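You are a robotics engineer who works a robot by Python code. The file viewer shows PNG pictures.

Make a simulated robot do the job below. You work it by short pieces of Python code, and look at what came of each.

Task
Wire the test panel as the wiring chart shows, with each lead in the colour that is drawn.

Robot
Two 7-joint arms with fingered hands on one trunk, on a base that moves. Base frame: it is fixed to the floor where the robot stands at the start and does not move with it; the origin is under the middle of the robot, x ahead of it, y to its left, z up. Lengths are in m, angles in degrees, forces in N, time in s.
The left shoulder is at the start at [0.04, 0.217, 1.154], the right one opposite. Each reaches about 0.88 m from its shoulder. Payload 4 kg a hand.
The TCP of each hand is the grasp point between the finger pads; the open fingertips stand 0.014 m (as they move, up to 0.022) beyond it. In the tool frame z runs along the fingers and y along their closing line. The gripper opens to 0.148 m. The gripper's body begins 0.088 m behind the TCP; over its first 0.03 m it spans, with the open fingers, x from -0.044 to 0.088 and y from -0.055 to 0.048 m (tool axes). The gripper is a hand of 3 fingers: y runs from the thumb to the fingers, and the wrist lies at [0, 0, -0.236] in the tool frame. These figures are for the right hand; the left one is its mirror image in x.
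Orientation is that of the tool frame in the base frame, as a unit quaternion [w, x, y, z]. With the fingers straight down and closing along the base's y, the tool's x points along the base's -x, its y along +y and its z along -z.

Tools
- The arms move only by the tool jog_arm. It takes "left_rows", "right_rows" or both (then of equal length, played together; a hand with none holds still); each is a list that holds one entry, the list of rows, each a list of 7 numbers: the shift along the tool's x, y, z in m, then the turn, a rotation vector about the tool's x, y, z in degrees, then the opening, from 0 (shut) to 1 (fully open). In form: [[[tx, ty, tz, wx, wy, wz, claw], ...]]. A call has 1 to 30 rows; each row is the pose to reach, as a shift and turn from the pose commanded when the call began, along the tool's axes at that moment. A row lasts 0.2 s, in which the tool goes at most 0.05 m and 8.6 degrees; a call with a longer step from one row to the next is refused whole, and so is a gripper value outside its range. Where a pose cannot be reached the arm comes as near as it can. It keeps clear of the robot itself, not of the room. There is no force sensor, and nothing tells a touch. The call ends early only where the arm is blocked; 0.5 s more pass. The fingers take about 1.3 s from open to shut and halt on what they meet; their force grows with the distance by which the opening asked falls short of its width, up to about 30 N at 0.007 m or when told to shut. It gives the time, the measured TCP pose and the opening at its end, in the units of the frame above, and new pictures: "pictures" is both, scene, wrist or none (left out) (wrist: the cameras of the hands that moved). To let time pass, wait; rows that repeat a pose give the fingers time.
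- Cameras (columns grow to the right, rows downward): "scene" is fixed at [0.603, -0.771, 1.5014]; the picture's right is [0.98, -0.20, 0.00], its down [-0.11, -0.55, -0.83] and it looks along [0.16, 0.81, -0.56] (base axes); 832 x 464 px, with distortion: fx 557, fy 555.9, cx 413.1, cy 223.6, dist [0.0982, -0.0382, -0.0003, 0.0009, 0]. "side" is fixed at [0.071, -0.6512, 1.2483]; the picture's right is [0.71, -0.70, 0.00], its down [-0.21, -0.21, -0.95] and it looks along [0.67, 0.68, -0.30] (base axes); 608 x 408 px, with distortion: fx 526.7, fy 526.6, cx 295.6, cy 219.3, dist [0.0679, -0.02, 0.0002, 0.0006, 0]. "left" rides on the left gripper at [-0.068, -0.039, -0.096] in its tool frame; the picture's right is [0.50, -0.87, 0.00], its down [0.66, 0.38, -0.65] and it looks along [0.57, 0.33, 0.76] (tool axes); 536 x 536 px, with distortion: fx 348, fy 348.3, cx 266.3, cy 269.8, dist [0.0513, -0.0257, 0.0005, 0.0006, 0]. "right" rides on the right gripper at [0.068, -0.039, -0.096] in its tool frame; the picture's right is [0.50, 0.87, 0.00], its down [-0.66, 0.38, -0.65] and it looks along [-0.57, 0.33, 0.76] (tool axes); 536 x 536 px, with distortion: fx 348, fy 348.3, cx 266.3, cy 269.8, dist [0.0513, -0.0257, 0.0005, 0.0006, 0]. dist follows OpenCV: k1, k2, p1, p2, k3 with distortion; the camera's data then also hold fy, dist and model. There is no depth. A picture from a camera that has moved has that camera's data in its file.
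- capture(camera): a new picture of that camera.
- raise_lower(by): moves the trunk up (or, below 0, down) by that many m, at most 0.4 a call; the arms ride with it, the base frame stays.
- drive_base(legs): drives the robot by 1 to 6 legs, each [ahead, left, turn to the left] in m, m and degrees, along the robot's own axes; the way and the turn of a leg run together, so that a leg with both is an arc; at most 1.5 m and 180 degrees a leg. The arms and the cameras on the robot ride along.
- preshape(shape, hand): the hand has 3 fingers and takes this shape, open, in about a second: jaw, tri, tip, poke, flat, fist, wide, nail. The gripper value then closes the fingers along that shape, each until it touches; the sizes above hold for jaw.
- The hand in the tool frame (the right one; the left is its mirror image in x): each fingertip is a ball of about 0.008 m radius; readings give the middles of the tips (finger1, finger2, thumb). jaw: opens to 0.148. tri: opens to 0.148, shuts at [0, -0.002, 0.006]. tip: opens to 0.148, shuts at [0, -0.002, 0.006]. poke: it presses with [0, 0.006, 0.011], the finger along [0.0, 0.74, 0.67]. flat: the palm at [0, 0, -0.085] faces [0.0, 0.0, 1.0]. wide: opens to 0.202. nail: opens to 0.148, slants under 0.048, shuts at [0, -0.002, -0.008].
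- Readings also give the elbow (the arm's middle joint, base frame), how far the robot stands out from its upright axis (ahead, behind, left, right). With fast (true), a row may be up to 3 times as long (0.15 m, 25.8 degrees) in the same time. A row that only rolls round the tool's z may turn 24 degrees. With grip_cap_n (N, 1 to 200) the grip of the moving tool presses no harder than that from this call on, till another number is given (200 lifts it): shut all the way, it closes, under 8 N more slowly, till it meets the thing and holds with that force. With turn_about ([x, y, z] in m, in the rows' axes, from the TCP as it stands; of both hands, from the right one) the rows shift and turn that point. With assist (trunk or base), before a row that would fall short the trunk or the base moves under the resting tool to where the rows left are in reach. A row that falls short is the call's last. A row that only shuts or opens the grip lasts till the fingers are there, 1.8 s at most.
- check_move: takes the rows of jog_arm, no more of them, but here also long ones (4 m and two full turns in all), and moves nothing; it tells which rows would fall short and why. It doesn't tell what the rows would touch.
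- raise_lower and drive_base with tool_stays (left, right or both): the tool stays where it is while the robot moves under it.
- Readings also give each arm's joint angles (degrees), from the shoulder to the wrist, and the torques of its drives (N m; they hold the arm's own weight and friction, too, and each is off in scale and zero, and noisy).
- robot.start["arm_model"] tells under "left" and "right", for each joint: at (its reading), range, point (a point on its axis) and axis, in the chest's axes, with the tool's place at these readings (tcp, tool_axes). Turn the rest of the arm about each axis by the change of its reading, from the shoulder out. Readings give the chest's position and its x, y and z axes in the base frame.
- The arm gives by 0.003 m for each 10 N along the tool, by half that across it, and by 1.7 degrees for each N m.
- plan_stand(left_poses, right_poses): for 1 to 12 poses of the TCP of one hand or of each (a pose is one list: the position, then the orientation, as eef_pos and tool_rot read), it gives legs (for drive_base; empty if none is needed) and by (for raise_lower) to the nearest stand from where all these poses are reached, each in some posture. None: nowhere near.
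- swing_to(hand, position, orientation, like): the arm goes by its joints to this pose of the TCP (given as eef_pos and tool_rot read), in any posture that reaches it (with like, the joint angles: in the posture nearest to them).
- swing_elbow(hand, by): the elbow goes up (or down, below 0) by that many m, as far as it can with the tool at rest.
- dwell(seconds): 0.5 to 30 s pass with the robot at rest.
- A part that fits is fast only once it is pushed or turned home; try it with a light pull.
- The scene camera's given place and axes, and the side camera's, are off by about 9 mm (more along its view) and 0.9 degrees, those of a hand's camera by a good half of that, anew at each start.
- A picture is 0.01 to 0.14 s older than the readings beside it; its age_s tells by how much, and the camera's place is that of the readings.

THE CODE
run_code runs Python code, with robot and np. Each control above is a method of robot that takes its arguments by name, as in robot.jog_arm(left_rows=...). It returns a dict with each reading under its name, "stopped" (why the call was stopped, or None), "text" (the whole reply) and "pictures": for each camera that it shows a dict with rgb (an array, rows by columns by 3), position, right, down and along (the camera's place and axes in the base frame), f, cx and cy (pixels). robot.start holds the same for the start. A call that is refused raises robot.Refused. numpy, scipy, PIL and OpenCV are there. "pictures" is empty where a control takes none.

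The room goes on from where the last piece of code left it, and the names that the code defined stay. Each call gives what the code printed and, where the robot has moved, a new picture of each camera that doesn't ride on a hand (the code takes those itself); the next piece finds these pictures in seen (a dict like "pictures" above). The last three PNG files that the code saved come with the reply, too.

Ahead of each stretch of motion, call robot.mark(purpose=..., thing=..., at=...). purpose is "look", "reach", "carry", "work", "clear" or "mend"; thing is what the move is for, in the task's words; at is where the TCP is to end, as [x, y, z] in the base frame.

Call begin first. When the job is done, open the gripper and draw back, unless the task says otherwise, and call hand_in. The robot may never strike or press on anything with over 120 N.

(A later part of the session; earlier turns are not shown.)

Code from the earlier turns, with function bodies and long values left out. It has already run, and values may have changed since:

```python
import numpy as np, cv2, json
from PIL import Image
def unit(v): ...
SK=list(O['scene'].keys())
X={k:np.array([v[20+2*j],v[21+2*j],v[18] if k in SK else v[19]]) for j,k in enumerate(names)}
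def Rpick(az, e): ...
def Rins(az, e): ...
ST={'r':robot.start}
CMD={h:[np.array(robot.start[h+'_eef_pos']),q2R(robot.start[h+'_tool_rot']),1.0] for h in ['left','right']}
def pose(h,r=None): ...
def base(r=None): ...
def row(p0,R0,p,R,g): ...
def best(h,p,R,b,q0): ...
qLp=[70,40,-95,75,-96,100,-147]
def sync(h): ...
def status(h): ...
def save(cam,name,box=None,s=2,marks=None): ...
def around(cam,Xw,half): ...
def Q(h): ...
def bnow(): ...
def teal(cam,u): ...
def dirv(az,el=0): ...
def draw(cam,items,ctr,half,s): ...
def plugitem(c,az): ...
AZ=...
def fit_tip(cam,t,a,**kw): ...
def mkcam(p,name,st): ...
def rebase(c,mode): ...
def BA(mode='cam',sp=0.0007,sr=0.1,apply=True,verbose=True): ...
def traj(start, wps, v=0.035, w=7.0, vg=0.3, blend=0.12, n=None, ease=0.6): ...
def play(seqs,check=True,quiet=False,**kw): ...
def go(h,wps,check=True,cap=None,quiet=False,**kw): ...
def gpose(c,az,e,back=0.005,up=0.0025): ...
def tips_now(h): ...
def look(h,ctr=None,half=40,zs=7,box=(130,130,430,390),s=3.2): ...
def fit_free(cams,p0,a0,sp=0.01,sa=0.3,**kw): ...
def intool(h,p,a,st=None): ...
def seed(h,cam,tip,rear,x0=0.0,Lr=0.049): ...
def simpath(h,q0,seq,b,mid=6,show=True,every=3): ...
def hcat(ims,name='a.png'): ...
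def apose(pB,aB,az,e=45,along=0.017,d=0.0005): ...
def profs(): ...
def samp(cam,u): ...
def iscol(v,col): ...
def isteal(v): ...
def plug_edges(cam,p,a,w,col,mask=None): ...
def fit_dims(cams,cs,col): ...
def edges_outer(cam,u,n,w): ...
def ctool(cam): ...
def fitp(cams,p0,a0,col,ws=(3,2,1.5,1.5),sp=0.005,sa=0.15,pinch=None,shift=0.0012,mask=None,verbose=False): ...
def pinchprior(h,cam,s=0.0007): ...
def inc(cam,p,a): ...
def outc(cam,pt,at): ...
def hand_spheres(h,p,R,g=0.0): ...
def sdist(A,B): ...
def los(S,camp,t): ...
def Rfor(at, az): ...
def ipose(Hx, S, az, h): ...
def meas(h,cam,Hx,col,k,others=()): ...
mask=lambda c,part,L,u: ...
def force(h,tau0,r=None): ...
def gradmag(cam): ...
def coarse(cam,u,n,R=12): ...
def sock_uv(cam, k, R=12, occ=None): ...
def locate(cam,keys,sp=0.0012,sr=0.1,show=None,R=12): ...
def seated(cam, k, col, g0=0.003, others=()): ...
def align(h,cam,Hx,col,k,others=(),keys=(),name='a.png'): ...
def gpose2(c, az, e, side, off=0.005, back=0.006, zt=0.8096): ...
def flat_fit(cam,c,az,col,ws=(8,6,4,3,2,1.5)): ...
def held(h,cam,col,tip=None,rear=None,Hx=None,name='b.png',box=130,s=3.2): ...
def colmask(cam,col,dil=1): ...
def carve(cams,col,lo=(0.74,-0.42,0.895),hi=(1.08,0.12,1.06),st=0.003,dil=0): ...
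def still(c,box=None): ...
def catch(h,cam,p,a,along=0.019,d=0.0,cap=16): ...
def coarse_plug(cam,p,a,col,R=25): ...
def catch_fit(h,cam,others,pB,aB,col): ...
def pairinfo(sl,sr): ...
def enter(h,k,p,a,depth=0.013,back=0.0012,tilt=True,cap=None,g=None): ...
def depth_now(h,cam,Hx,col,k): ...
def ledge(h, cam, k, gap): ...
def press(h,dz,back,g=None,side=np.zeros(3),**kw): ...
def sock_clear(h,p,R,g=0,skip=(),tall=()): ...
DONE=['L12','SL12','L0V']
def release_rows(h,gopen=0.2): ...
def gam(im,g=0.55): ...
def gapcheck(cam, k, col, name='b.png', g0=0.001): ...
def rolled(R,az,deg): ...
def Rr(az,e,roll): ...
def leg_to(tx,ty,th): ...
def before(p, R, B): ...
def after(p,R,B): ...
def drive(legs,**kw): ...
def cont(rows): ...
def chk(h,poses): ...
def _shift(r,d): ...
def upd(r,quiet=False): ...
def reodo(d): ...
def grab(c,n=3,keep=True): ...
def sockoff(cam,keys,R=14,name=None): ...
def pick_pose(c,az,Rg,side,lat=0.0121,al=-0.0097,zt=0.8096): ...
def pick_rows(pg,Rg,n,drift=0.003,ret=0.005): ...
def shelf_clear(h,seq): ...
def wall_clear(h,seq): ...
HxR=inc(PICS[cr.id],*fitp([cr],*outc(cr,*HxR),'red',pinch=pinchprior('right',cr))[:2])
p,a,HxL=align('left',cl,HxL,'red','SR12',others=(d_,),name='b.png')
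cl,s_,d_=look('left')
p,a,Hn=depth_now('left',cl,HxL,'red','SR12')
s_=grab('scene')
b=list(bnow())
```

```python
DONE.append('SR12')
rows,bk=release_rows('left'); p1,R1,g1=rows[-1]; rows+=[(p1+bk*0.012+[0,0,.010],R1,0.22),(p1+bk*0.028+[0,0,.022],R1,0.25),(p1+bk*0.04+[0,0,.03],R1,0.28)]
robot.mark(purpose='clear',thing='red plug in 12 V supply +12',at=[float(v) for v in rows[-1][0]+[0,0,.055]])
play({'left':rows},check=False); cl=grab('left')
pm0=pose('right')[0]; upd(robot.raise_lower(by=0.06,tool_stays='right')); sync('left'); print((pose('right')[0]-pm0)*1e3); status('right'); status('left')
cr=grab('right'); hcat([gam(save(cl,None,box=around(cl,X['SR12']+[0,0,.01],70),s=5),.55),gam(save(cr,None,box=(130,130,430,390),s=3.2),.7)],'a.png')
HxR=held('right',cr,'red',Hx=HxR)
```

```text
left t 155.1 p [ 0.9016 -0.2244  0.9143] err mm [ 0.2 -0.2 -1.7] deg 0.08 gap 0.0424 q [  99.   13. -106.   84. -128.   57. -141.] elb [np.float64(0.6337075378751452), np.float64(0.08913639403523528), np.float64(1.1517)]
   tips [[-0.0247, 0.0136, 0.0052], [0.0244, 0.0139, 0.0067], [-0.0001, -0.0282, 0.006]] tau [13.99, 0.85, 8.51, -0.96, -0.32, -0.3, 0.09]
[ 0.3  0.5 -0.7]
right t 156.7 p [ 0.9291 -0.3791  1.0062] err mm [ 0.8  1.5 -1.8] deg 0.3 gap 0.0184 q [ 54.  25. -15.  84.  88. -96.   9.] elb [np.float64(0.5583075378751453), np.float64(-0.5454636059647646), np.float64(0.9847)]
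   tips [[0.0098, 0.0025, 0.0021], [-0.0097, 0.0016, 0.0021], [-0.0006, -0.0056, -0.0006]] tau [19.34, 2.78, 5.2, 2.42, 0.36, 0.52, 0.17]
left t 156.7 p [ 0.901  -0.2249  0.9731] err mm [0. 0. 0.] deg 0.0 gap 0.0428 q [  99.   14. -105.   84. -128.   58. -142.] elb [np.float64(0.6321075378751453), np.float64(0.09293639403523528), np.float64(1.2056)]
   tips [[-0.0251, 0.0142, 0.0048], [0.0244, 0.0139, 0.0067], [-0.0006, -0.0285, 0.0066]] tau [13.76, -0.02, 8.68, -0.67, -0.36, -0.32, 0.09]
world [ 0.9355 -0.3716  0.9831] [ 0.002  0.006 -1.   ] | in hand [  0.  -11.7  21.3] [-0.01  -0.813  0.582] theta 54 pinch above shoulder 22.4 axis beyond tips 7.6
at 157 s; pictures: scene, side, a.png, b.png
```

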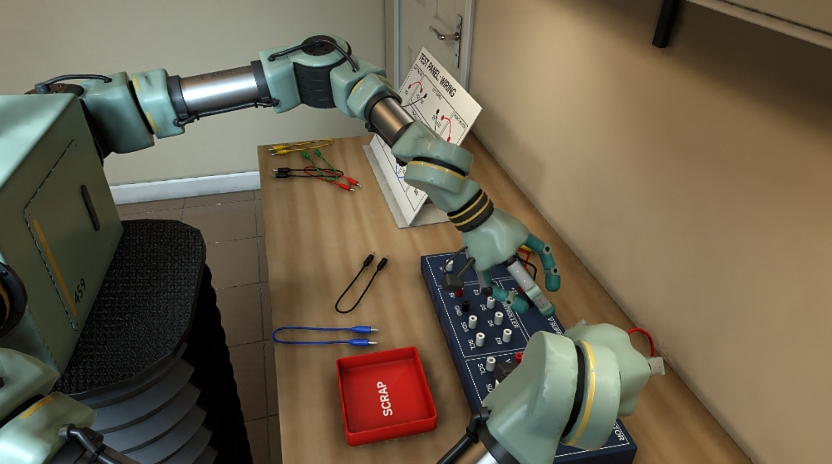

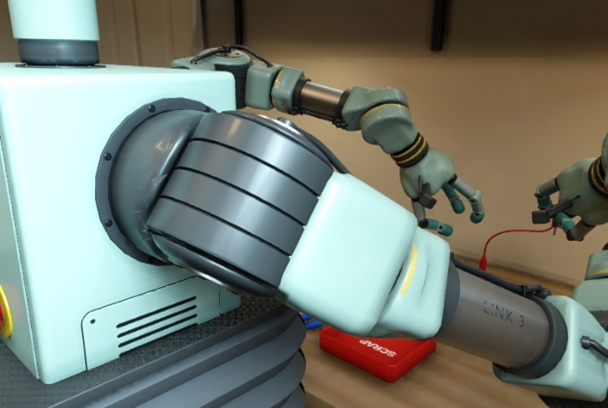

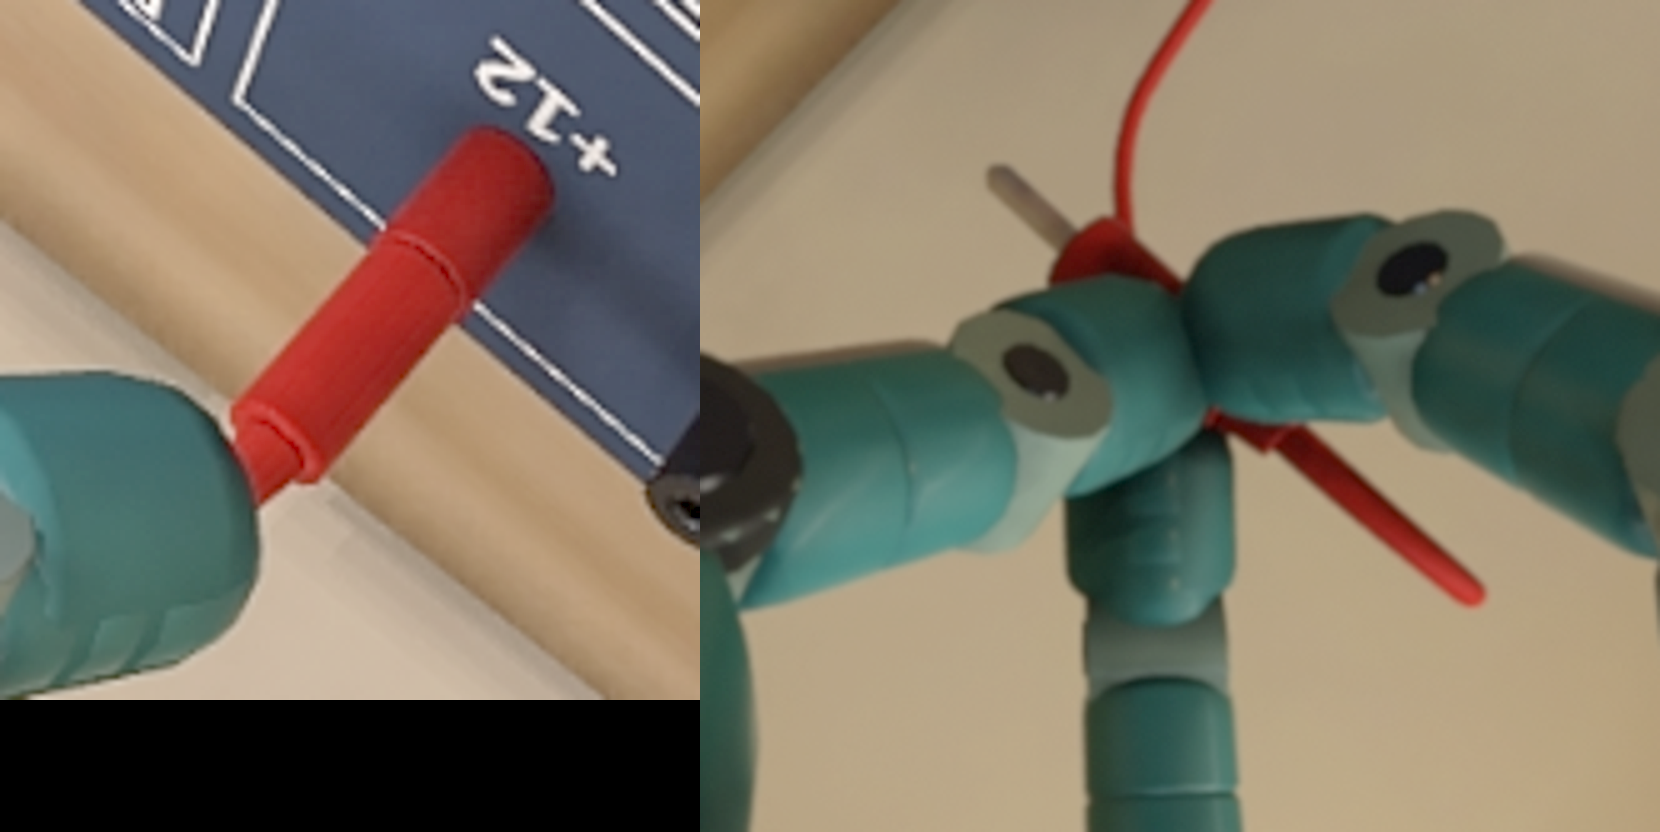

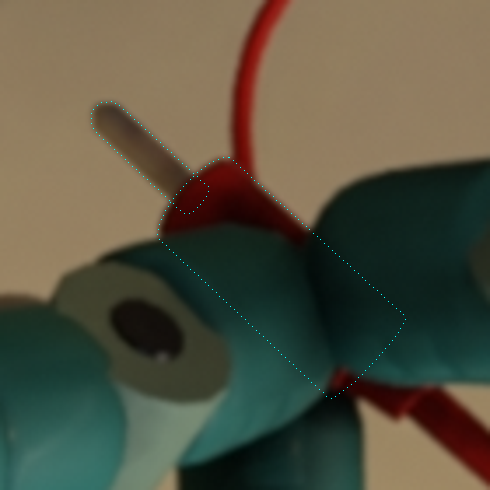

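```python
pr,Rr_=ipose(HxR,X['R12'],43,0.014)
sr=traj(tuple(CMD['right']),[(pr+[-0.002,-0.004,0.03],Rr_,0),(pr,Rr_,0)],v=0.025)
pairinfo([tuple(CMD['left'])]*len(sr),sr); print(simpath('right',Q('right'),sr+[(pr-[0,0,.04],Rr_,0)],bnow(),every=10))
robot.mark(purpose='carry',thing='red lead to right motor +12',at=[float(v) for v in pr])
play({'right':sr})
cr,s_,d_=look('right'); cl=grab('left'); save(cl,'c.png',s=1.6)
p,a,HxR=align('right',cr,HxR,'red','R12',name='b.png')
```

```text
hand gap 0.051 span [0.15, 0.13, 0.14]
0 [ 52.  24. -15.  83.  86. -94.   7.] e 0.0 tcp [ 0.93 -0.37  0.99] wr [ 0.79 -0.5   1.13] el [ 0.56 -0.54  0.98]
5 [ 42.  18. -15.  76.  77. -80.  -9.] e 0.0 tcp [ 0.93 -0.34  0.87] wr [ 0.79 -0.47  1.01] el [ 0.53 -0.5   0.92]
(np.float64(40.61256054232296), array([ 42.364 ,  17.6126, -14.647 ,  75.8367,  76.5963, -79.8492,  -9.4666]))
right t 158.4 p [ 0.9345 -0.3389  0.91  ] err mm [ 0.8  1.9 -1.9] deg 0.5 gap 0.0184 q [ 45.  19. -15.  80.  78. -85.  -3.] elb [np.float64(0.5348075378751452), np.float64(-0.5043636059647647), np.float64(0.9364)]
   tips [[0.0098, 0.0025, 0.0021], [-0.0103, 0.0016, 0.0012], [-0.0006, -0.0056, -0.0006]] tau [18.45, 2.08, 5.22, 3.61, 0.24, 0.5, 0.18]
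locate [ 2.9 -1.6 -0. ] [0.02 0.02 0.01] res [ 0.1 -0.1]
own  tip [-0.8  5.2 13.4] axis [ 0.003  0.011 -1.   ]
in hand [ -0.2 -11.6  21.8] [-0.008 -0.81   0.586] theta 54 moved [-0.2  0.1  0.5] turned 0.3
at 158 s; pictures: scene, side, a.png, c.png, b.png
```

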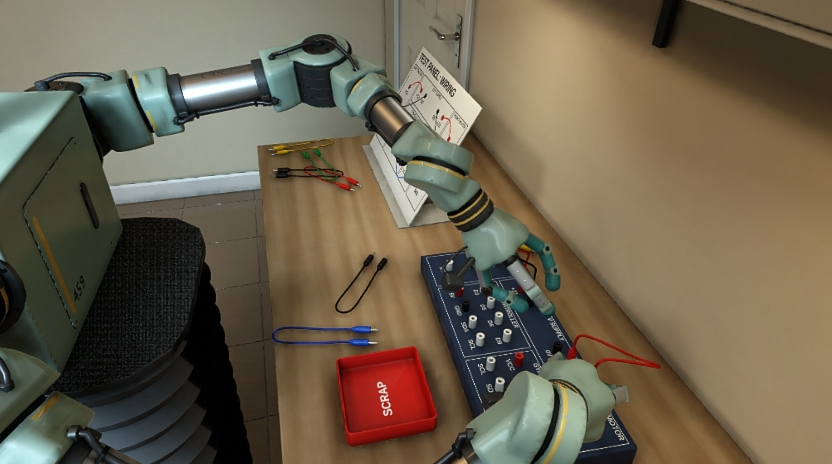

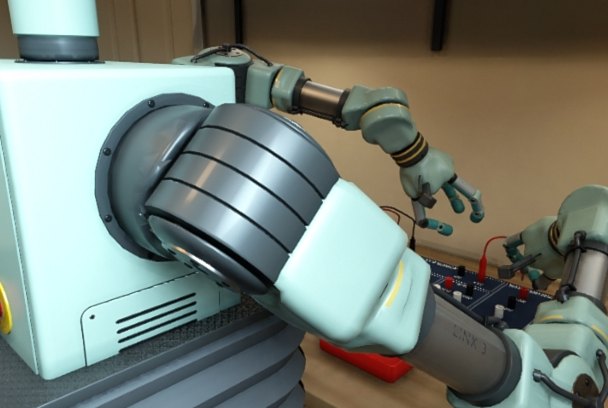

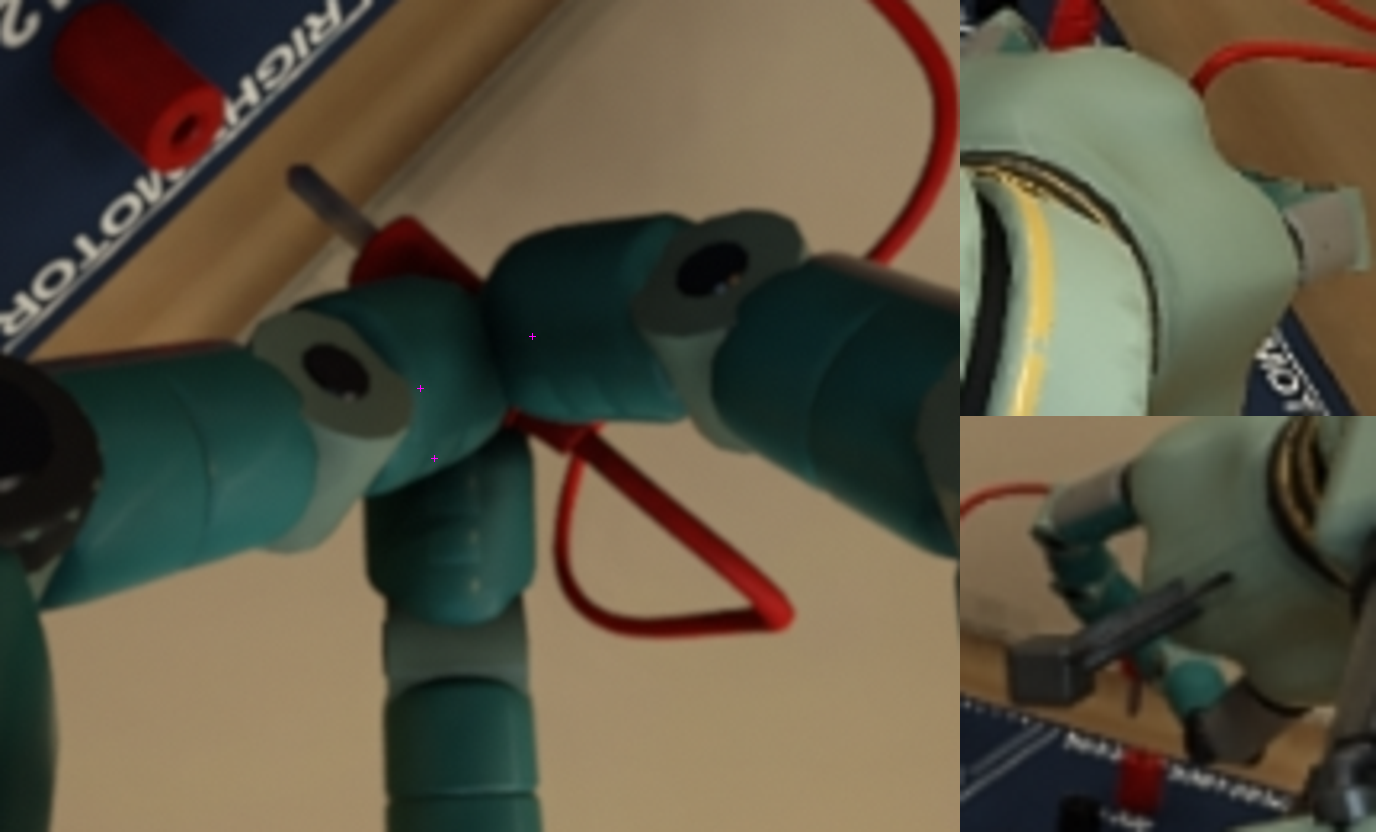

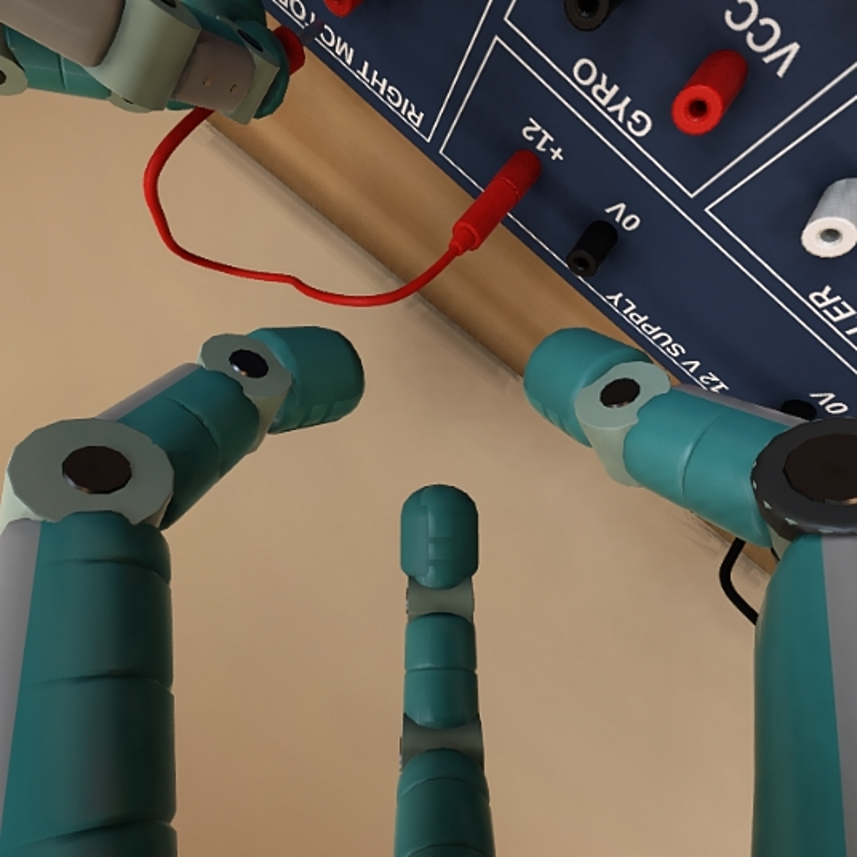

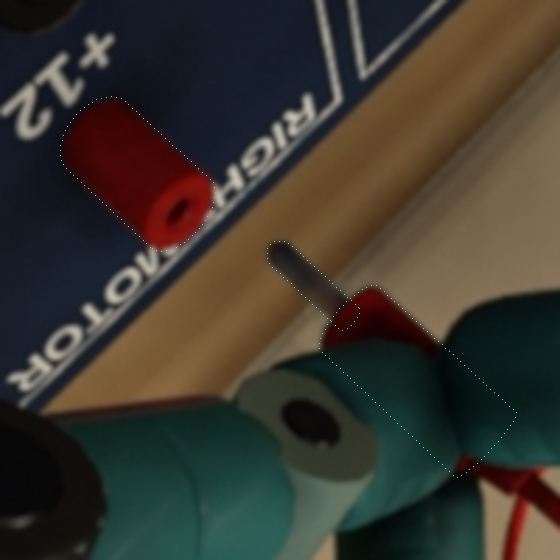

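```python
print(cr.proj(X['R0V']),cr.proj(X['GGND']),cr.proj(X['SR0V']))
locate(d_,['R12'],sp=0.0008,sr=0.02,R=3)
p,a,Hn=align('right',cr,HxR,'red','R12',others=(d_,),keys=['R0V'],name='b.png')
Image.fromarray(gam(save(cr,None,s=1.6,marks=[X[k] for k in SK]),.6)).save('a.png')
```

```text
[138.6026  84.4063] [ 322.7888 -102.6709] [381.5236   7.7216]
locate [-0.1 -0.2  0.1] [ 0. -0. -0.] res [-0.  -0.1]
locate [ 2.9 -1.6 -0.1] [0.01 0.02 0.01] res [ 0.1 -0.   0.  -0.1]
own  tip [-0.9  5.2 13.5] axis [ 0.002  0.011 -1.   ]
  n [83, 19] sd mm [0.95 0.22 0.36] deg [0.9 0.2] nuis [-0.   -0.   -0.44 -0.05 -0.06 -0.11]
all  tip [-1.   5.2 13.5] axis [ 0.003  0.011 -1.   ]
in hand [ -0.2 -11.6  21.7] [-0.009 -0.81   0.587] theta 54 moved [ 0.  -0.  -0.1] turned 0.0
at 158 s; pictures: b.png, a.png
```

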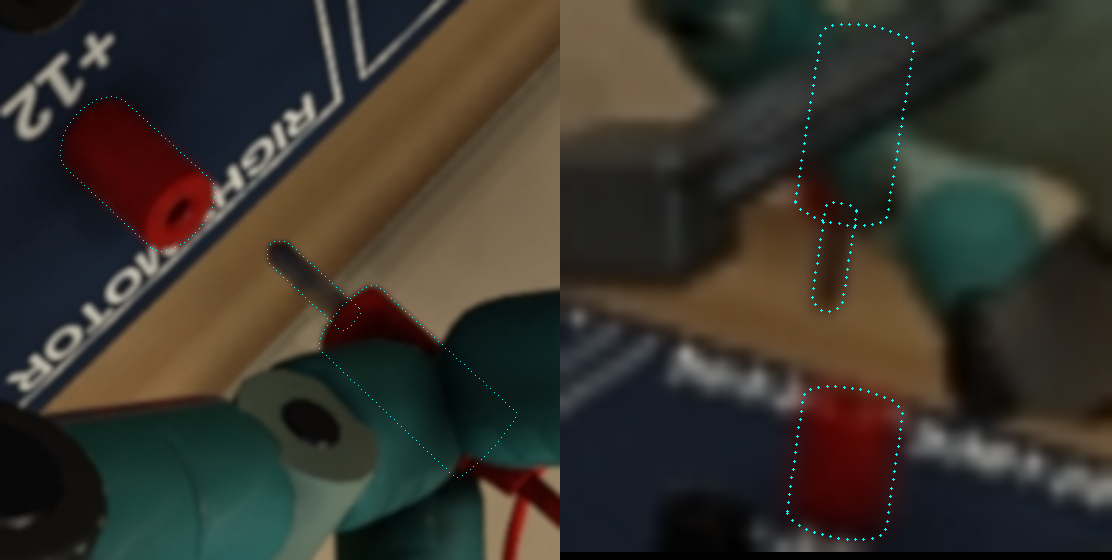

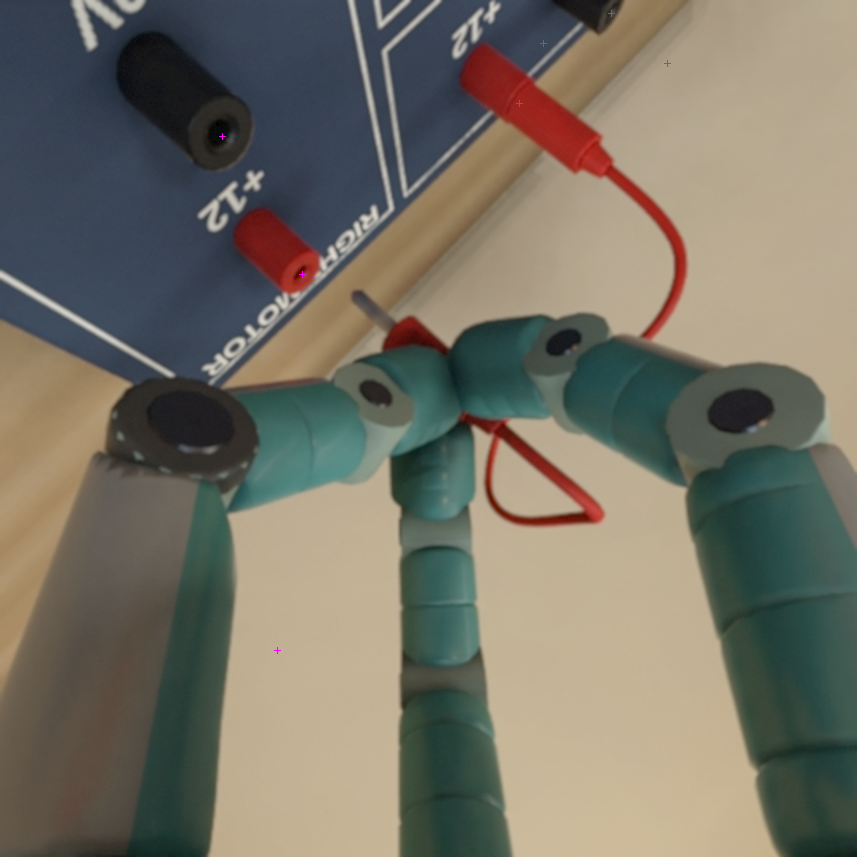

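```python
HxR=Hn
robot.mark(purpose='work',thing='red plug into right motor +12',at=[float(v) for v in CMD['right'][0]-[0,0,.03]])
enter('right','R12',p,a,depth=0.013)
cr,s_,d_=look('right'); p,a,Hn=depth_now('right',cr,HxR,'red','R12')
```

```text
right t 160.5 p [ 0.9348 -0.3445  0.8893] err mm [0.7 1.6 3.9] deg 0.27 gap 0.018 q [ 43.  18. -14.  78.  78. -82.  -8.] elb [np.float64(0.5311075378751453), np.float64(-0.5062636059647647), np.float64(0.9304)]
   tips [[0.01, 0.003, 0.0022], [-0.0095, 0.0029, 0.0024], [-0.0006, -0.0056, -0.0006]] tau [16.2, 3.07, 4.52, 2.44, 0.04, -0.08, 0.06]
force [1.6 0.8 2.6]
locate [ 2.6 -1.1 -0.1] [0.01 0.02 0.  ] res [ 0.1 -0.1]
shoulder-sock [1.  0.1 7.4] axis [ 0.001  0.011 -1.   ] slid [ 0.5  0.4 -0.6]
at 160 s; pictures: scene, side, a.png
```

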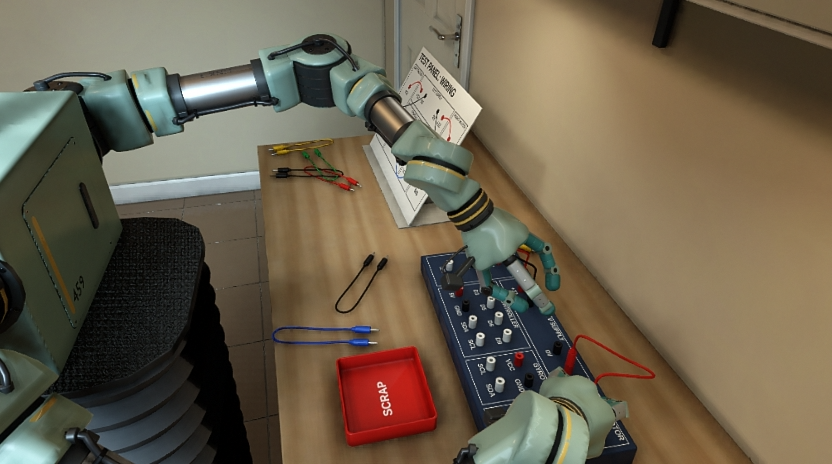

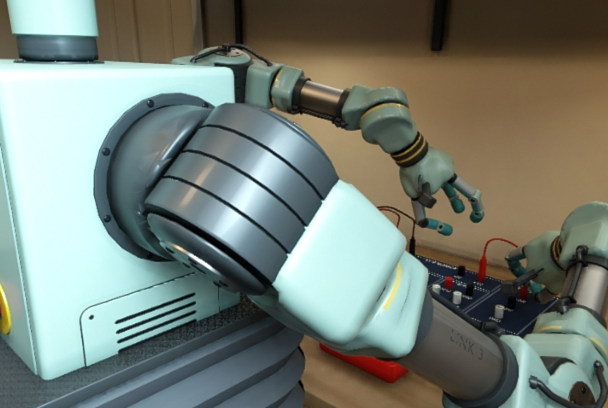

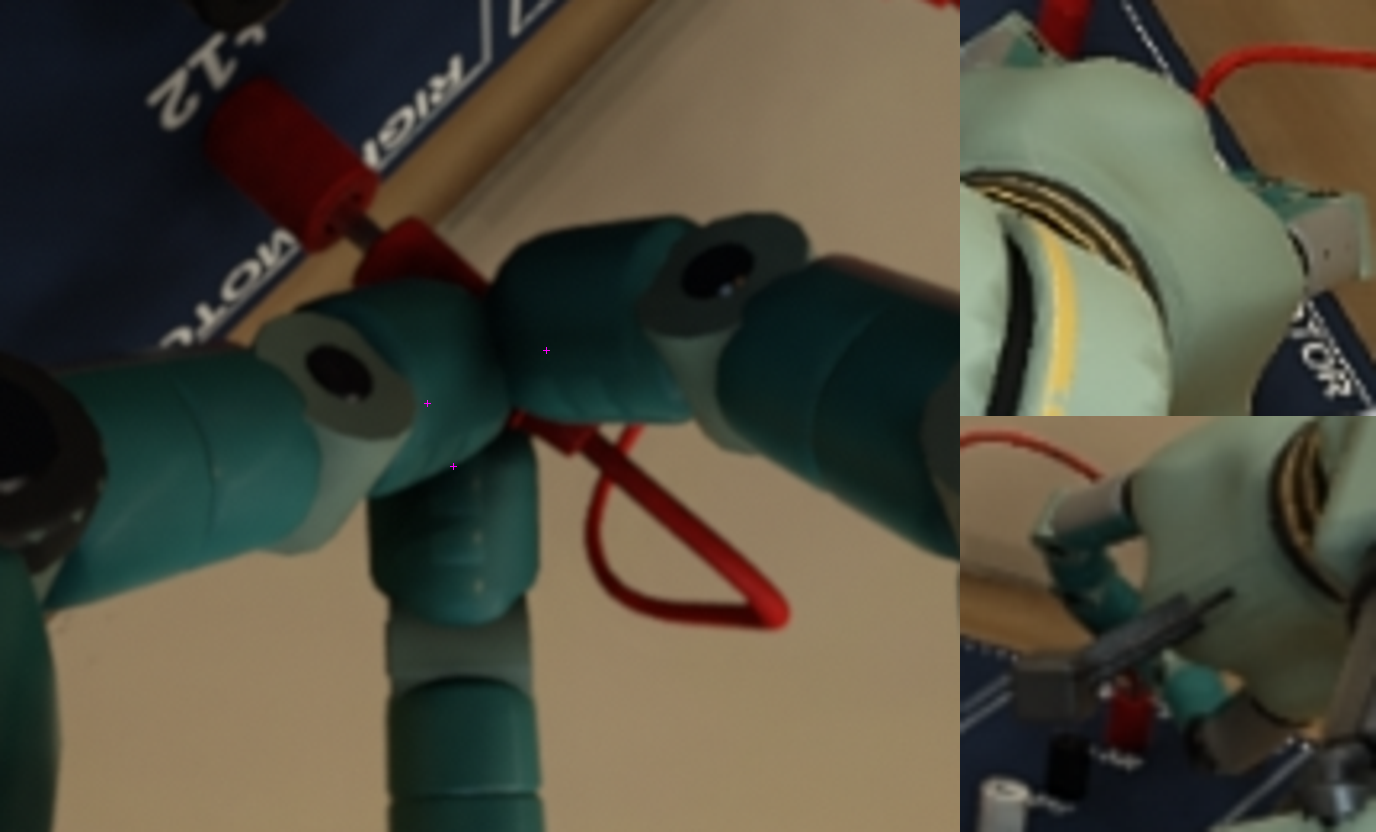

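```python
press('right',0.018,0.0015,grip_cap_n=200)
cr,s_,d_=look('right'); Image.fromarray(gam(save(cr,None,box=around(cr,X['R12']+[0,0,.005],55),s=7),.5)).save('b.png')
```

```text
right t 162.0 p [ 0.9353 -0.3448  0.8787] err mm [ 2.3  2.3 11.3] deg 1.25 gap 0.0167 q [ 42.  18. -14.  76.  78. -79. -10.] elb [np.float64(0.5278075378751452), np.float64(-0.5059636059647646), np.float64(0.9235)]
   tips [[0.0097, 0.0036, 0.0016], [-0.0101, 0.0037, 0.0038], [0.001, -0.0008, -0.0022]] tau [6.95, 3.37, 1.19, -3.06, -1.37, -2.58, 0.0]
force [ 2.1  0.9 16.8]
at 162 s; pictures: scene, side, a.png, b.png
```

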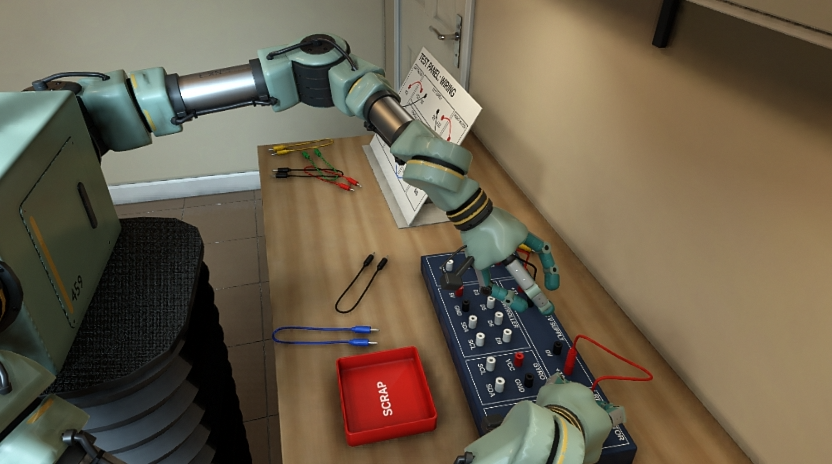

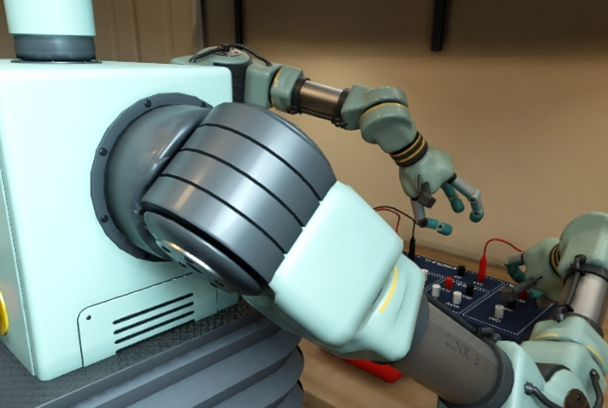

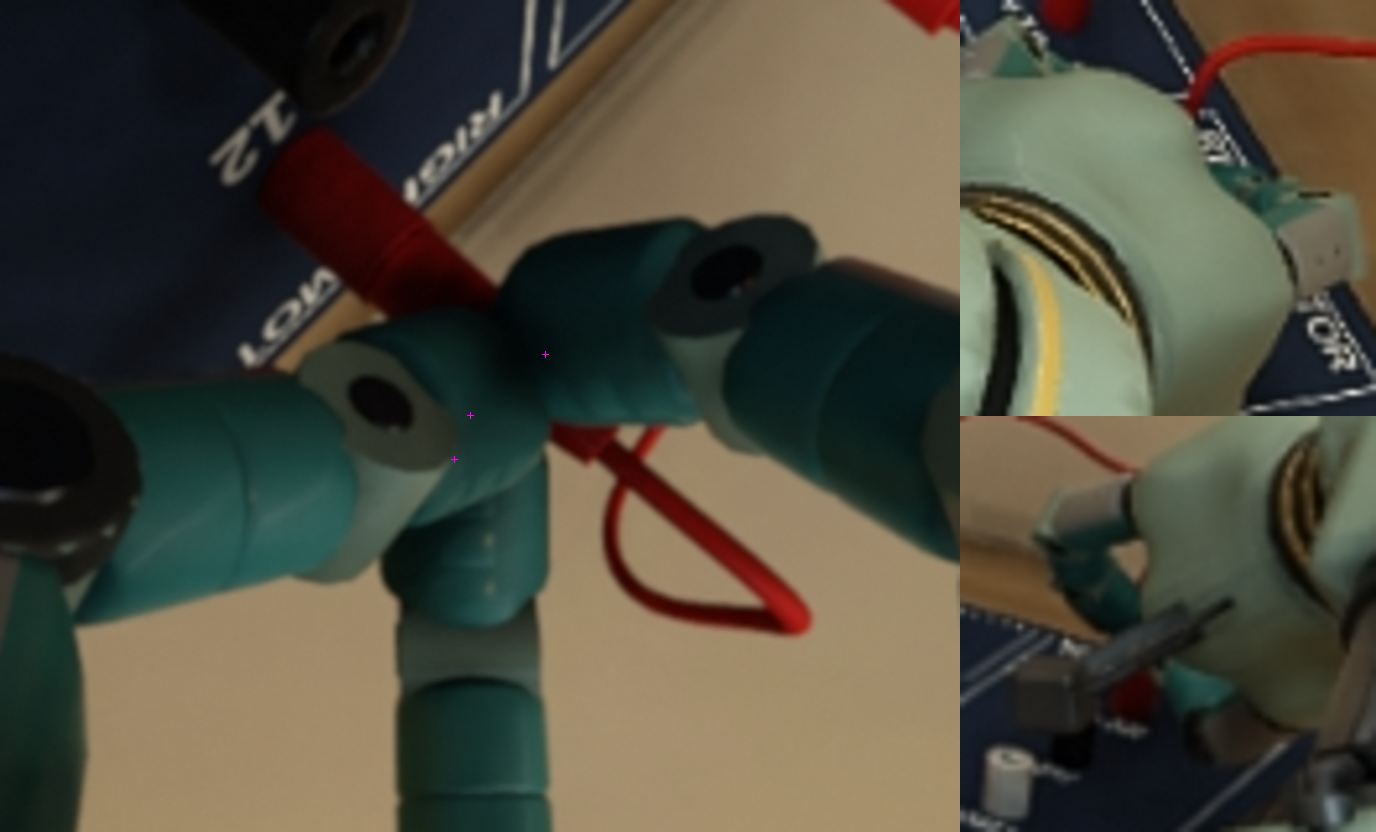

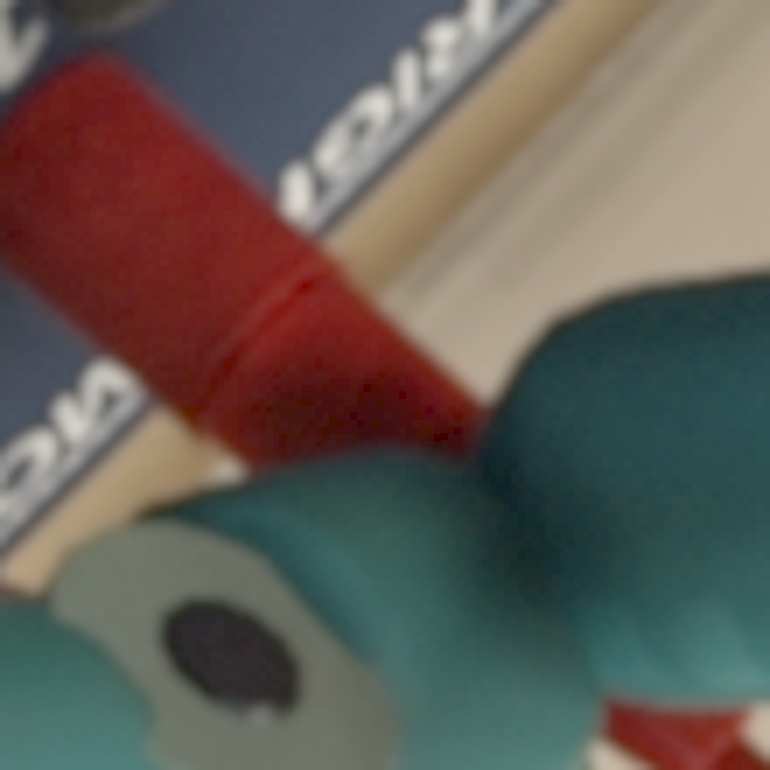

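```python
DONE.append('R12')
rows,bk=release_rows('right'); p1,R1,g1=rows[-1]
k='K3b'; Rg=Rpick(AZ[k],47); pg,n=pick_pose(X[k],AZ[k],Rg,-1)
wps=[(p1+bk*0.02+[0,0,.035],R1,0.2),(np.array([0.85,-0.33,0.985]),Rr(45,42,-25),0.2),(np.array([0.76,-0.13,0.99]),Rr(51,45,-100),0.18),(pg+[-0.005,-0.02,0.07],Rr(57,47,-170),0.16),(pg+[0,0,.013],Rg,0.16)]
sr=rows+traj(rows[-1],wps,v=0.04,w=8); print(len(sr)); print(simpath('right',Q('right'),sr,bnow(),every=4))
wl=[(np.array([0.85,-0.17,1.07]),Rins(-32,48),0.28),(np.array([0.74,0.27,1.10]),Rins(-40,47),0.28)]
sl=traj(tuple(CMD['left']),wl,n=20); print(simpath('left',Q('left'),sl,bnow(),every=5)); sl+=[sl[-1]]*(len(sr)-len(sl))
pairinfo(sl,sr)
t=robot.check_move(left_rows=[cont([row(*CMD['left'][:2],*x) for x in sl[1::2]+sl[-1:]])],right_rows=[cont([row(*CMD['right'][:2],*x) for x in sr[1::2]+[(pg-[0,0,.007],Rg,.16)]])]); print(t['text'])
```

```text
36
0 [ 43.  18. -14.  74.  77. -79. -11.] e 0.0 tcp [ 0.93 -0.35  0.87] wr [ 0.79 -0.48  1.01] el [ 0.53 -0.5   0.93]
4 [ 43.  21. -15.  80.  80. -84.  -5.] e 0.0 tcp [ 0.92 -0.36  0.9 ] wr [ 0.78 -0.49  1.04] el [ 0.53 -0.52  0.93]
8 [ 45.  26. -19.  92.  86. -93.  -1.] e 0.0 tcp [ 0.88 -0.35  0.95] wr [ 0.75 -0.48  1.1 ] el [ 0.53 -0.55  0.95]
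12 [  50.   28.  -27.  104.   90. -101.   -6.] e 0.0 tcp [ 0.84 -0.3   0.99] wr [ 0.72 -0.43  1.14] el [ 0.54 -0.56  0.97]
16 [  52.   23.  -35.  110.   87. -104.  -24.] e 0.0 tcp [ 0.8  -0.23  0.99] wr [ 0.69 -0.36  1.15] el [ 0.55 -0.53  0.97]
20 [  56.   16.  -45.  113.   84. -107.  -42.] e 0.0 tcp [ 0.77 -0.15  0.99] wr [ 0.66 -0.28  1.16] el [ 0.58 -0.48  0.98]
24 [  56.    7.  -55.  108.   74. -101.  -71.] e 0.0 tcp [ 0.75 -0.06  0.96] wr [ 0.65 -0.19  1.12] el [ 0.58 -0.42  0.97]
28 [ 57.  -1. -64.  99.  66. -92. -98.] e 0.0 tcp [0.73 0.02 0.92] wr [ 0.64 -0.12  1.09] el [ 0.58 -0.37  0.98]
32 [  59.   -7.  -73.   88.   61.  -81. -120.] e 0.0 tcp [0.72 0.08 0.88] wr [ 0.63 -0.06  1.05] el [ 0.58 -0.33  0.99]
35 [  58.   -9.  -78.   79.   56.  -70. -132.] e 0.0 tcp [0.72 0.09 0.83] wr [ 0.64 -0.04  1.01] el [ 0.58 -0.31  0.98]
(np.float64(14.010439882691548), array([  57.9851,   -8.9896,  -78.4511,   79.435 ,   55.9845,  -70.4342, -132.2329]))
0 [  99.   15. -106.   84. -127.   57. -142.] e 0.0 tcp [ 0.9  -0.22  0.98] wr [ 0.76 -0.14  1.16] el [0.63 0.1  1.22]
5 [ 111.   29. -106.  102. -120.   58. -145.] e 0.0 tcp [ 0.85 -0.14  1.07] wr [ 0.71 -0.06  1.24] el [0.59 0.19 1.27]
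10 [ 124.   55. -119.  111. -101.   49. -170.] e 0.0001 tcp [0.8  0.03 1.08] wr [0.67 0.12 1.26] el [0.47 0.32 1.28]
15 [ 148.   71. -145.  119. -108.   46. -170.] e 0.0701 tcp [0.76 0.19 1.09] wr [0.6  0.22 1.24] el [0.37 0.37 1.27]
19 [ 150.   78. -145.  119. -117.   52. -170.] e 0.1176 tcp [0.74 0.27 1.1 ] wr [0.58 0.25 1.23] el [0.34 0.39 1.23]
(-1, array([ 150.2077,   78.474 , -145.    ,  119.4866, -116.6953,   52.4145, -170.    ]))
hand gap 0.091 span [0.17, 0.21, 0.25, 0.29, 0.34, 0.38, 0.42, 0.45, 0.46, 0.46, 0.43, 0.39, 0.36, 0.33, 0.31, 0.3, 0.29, 0.31]
left hand would fall short: row 6, 7, 8, 9, 10, 11, 12, 13, 14, 15, 16, 17, 18, 19 (row 6: joint 7 at its end (1 is at the shoulder); short by 0.02 m and 1.0 degrees; another posture of the arm reaches the last pose; with assist the robot looks for a place from which the rows are in reach)
left fingertips at the last pose, as now bent (base frame): [[0.734, 0.243, 1.107], [0.767, 0.281, 1.106], [0.727, 0.282, 1.076]]
right fingertips at the last pose, as now bent (base frame): [[0.732, 0.09, 0.81], [0.716, 0.101, 0.809], [0.724, 0.096, 0.816]]
at 162 s; pictures: scene, side
```

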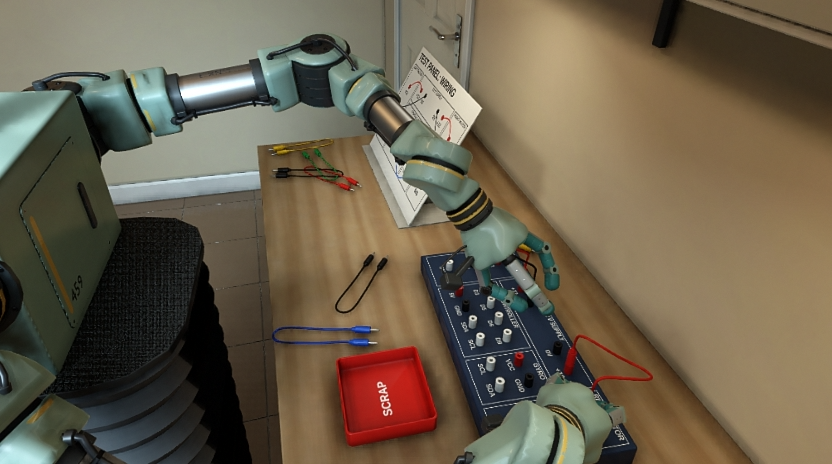

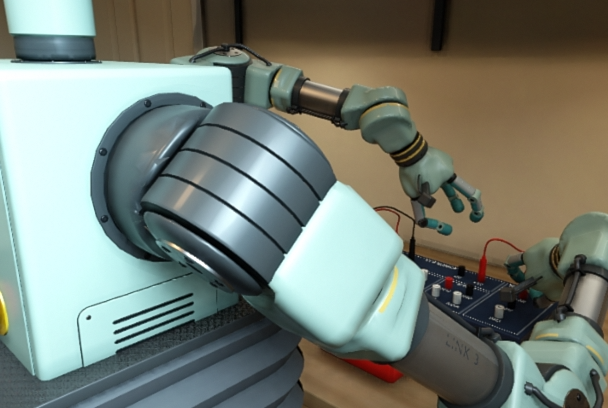

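```python
wl=[(np.array([0.85,-0.17,1.07]),Rins(-25,48),0.28),(np.array([0.77,0.25,1.10]),Rins(5,47),0.28)]
sl=traj(tuple(CMD['left']),wl,n=20); print(simpath('left',Q('left'),sl,bnow(),show=False)); sl+=[sl[-1]]*(len(sr)-len(sl))
pairinfo(sl,sr)
robot.mark(purpose='clear',thing='red plug in right motor +12',at=[float(v) for v in sr[5][0]])
t=robot.check_move(left_rows=[cont([row(*CMD['left'][:2],*x) for x in sl[1::2]+sl[-1:]])],right_rows=[cont([row(*CMD['right'][:2],*x) for x in sr[1::2]+[(pg-[0,0,.007],Rg,.16)]])]); print(t['text'])
assert 'every row' in t['text']
play({'right':sr[:6],'left':sl[:6]},check=False,quiet=True); c1=grab('right',1)
robot.mark(purpose='reach',thing='black lead for the right motor 0V',at=[float(v) for v in pg])
play({'right':sr[6:],'left':sl[6:]},check=False)
cr=grab('right'); s_=grab('scene'); c2,az2=flat_fit(cr,X[k],AZ[k],'black'); offc=ctool(cr)[0]-CMD['right'][0]; print(X[k],c2,az2,offc*1e3)
hcat([gam(draw(cr,[plugitem(c2,az2)],c2,200,2.2),.7),gam(save(c1,None,box=around(c1,X['R12']+[0,0,.01],70),s=5),.55)],'a.png')
```

```text
(np.float64(17.125319965109725), array([ 128.7262,   75.2365, -115.476 ,  113.9049, -128.8563,   78.3567, -154.8747]))
hand gap 0.09 span [0.17, 0.2, 0.25, 0.29, 0.33, 0.37, 0.4, 0.43, 0.44, 0.44, 0.41, 0.37, 0.34, 0.32, 0.3, 0.28, 0.28, 0.3]
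every row is in reach
left fingertips at the last pose, as now bent (base frame): [[0.786, 0.227, 1.107], [0.782, 0.277, 1.106], [0.753, 0.25, 1.077]]
right fingertips at the last pose, as now bent (base frame): [[0.732, 0.09, 0.81], [0.716, 0.101, 0.809], [0.724, 0.096, 0.816]]
right t 172.2 p [0.7248 0.0948 0.8351] err mm [0.2 1.1 1.4] deg 0.2 gap 0.0234 q [  53.  -10.  -71.   82.   54.  -77. -136.] elb [np.float64(0.5590075378751452), np.float64(-0.30606360596476473), np.float64(0.953)]
   tips [[0.0167, 0.0101, 0.0061], [-0.0176, 0.0095, 0.0062], [0.0001, -0.0206, 0.0056]] tau [15.28, -6.33, 6.5, 2.69, -0.19, 0.17, 0.04]
left t 172.2 p [0.7698 0.2485 1.1006] err mm [-0.2 -1.5  0.6] deg 0.29 gap 0.0428 q [ 128.   75. -112.  115. -130.   81. -156.] elb [np.float64(0.3763075378751453), np.float64(0.38253639403523526), np.float64(1.2269)]
   tips [[-0.0251, 0.0142, 0.0048], [0.0244, 0.0139, 0.0067], [-0.0006, -0.0285, 0.0066]] tau [6.14, -9.44, 8.46, -1.15, -0.58, -0.41, 0.15]
[0.7239 0.1019 0.806 ] [0.724  0.0951 0.806 ] 57.02279581763633 [-0.1372  0.2953  0.514 ]
at 172 s; pictures: scene, side, a.png
```

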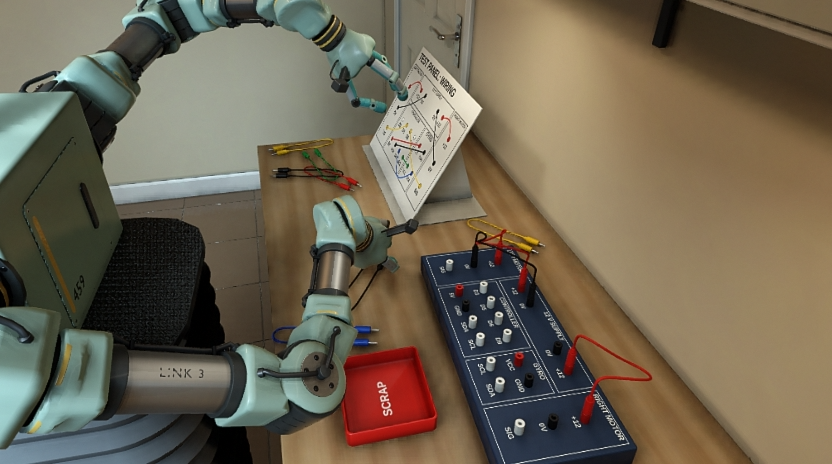

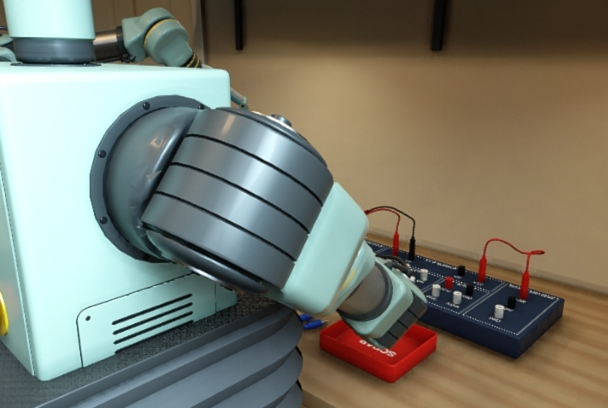

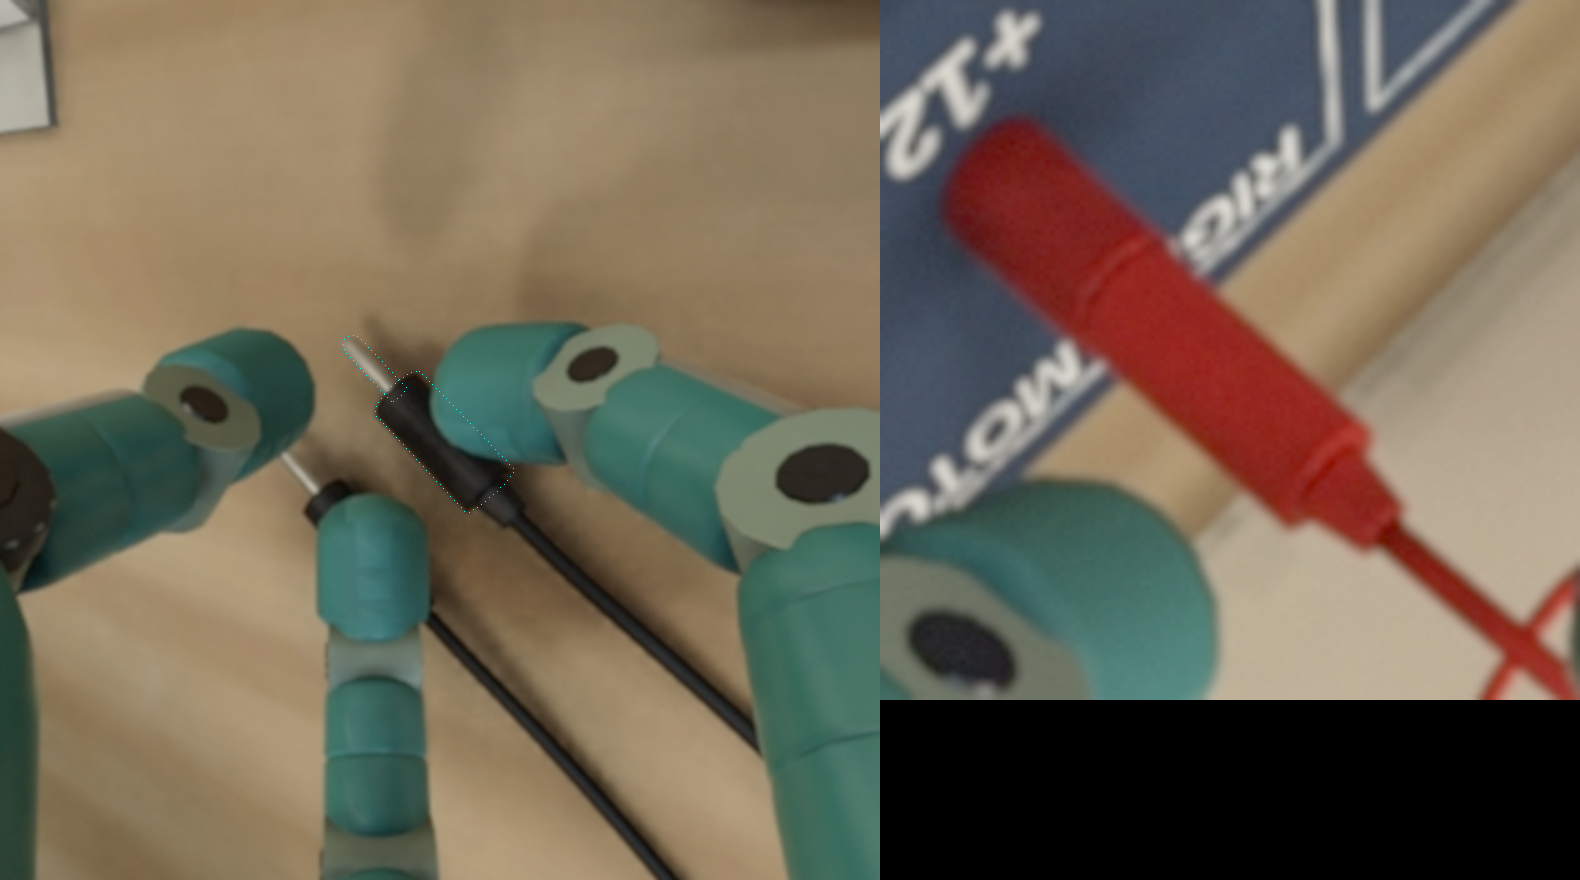

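```python
for dz in (0,-0.005,0.005):
    d=unit(c2-cr.p); p,a,of=fitp([cr],c2+dirv(az2)*.013+d*dz/d[2],dirv(az2),'black',ws=(3,2,1.5,1.5),sp=0.02,sa=0.01,verbose=True); print(p-a*.013,a)
c3,az3=flat_fit(cr,X['K3a']+(c2-X['K3b']),az2,'black'); print(c3,az3,X['K3a'])
Image.fromarray(gam(draw(cr,[plugitem(c2,az2),plugitem(c3,az3)],c2,80,6),.6)).save('a.png')
print(ST['r']['chest axes'],ST['r']['chest position'],base())
```

```text
n [104] sd mm [0.37 0.77 1.42] deg [0.3 0.5] nuis [-0.   0.  -0.7]
[0.724  0.095  0.8067] [0.54   0.8417 0.0017]
  n [105] sd mm [0.36 0.72 1.34] deg [0.3 0.5] nuis [-0.    0.   -0.66]
[0.724  0.0951 0.8065] [0.5385 0.8426 0.0032]
  n [101] sd mm [0.38 0.79 1.44] deg [0.3 0.5] nuis [ 0.   -0.   -0.68]
[0.724  0.095  0.8067] [0.5397 0.8419 0.0019]
[0.6984 0.1111 0.806 ] 55.25381928670365 [0.6988 0.1181 0.806 ]
[[1.0, -0.0061, -0.0039], [0.0061, 1.0, -0.0025], [0.0039, 0.0025, 1.0]] [np.float64(0.2371075378751453), np.float64(-0.1761636059647647), np.float64(1.1594)] (0.2339, -0.1813, -0.2, np.float64(1.1594))
at 172 s; pictures: a.png
```

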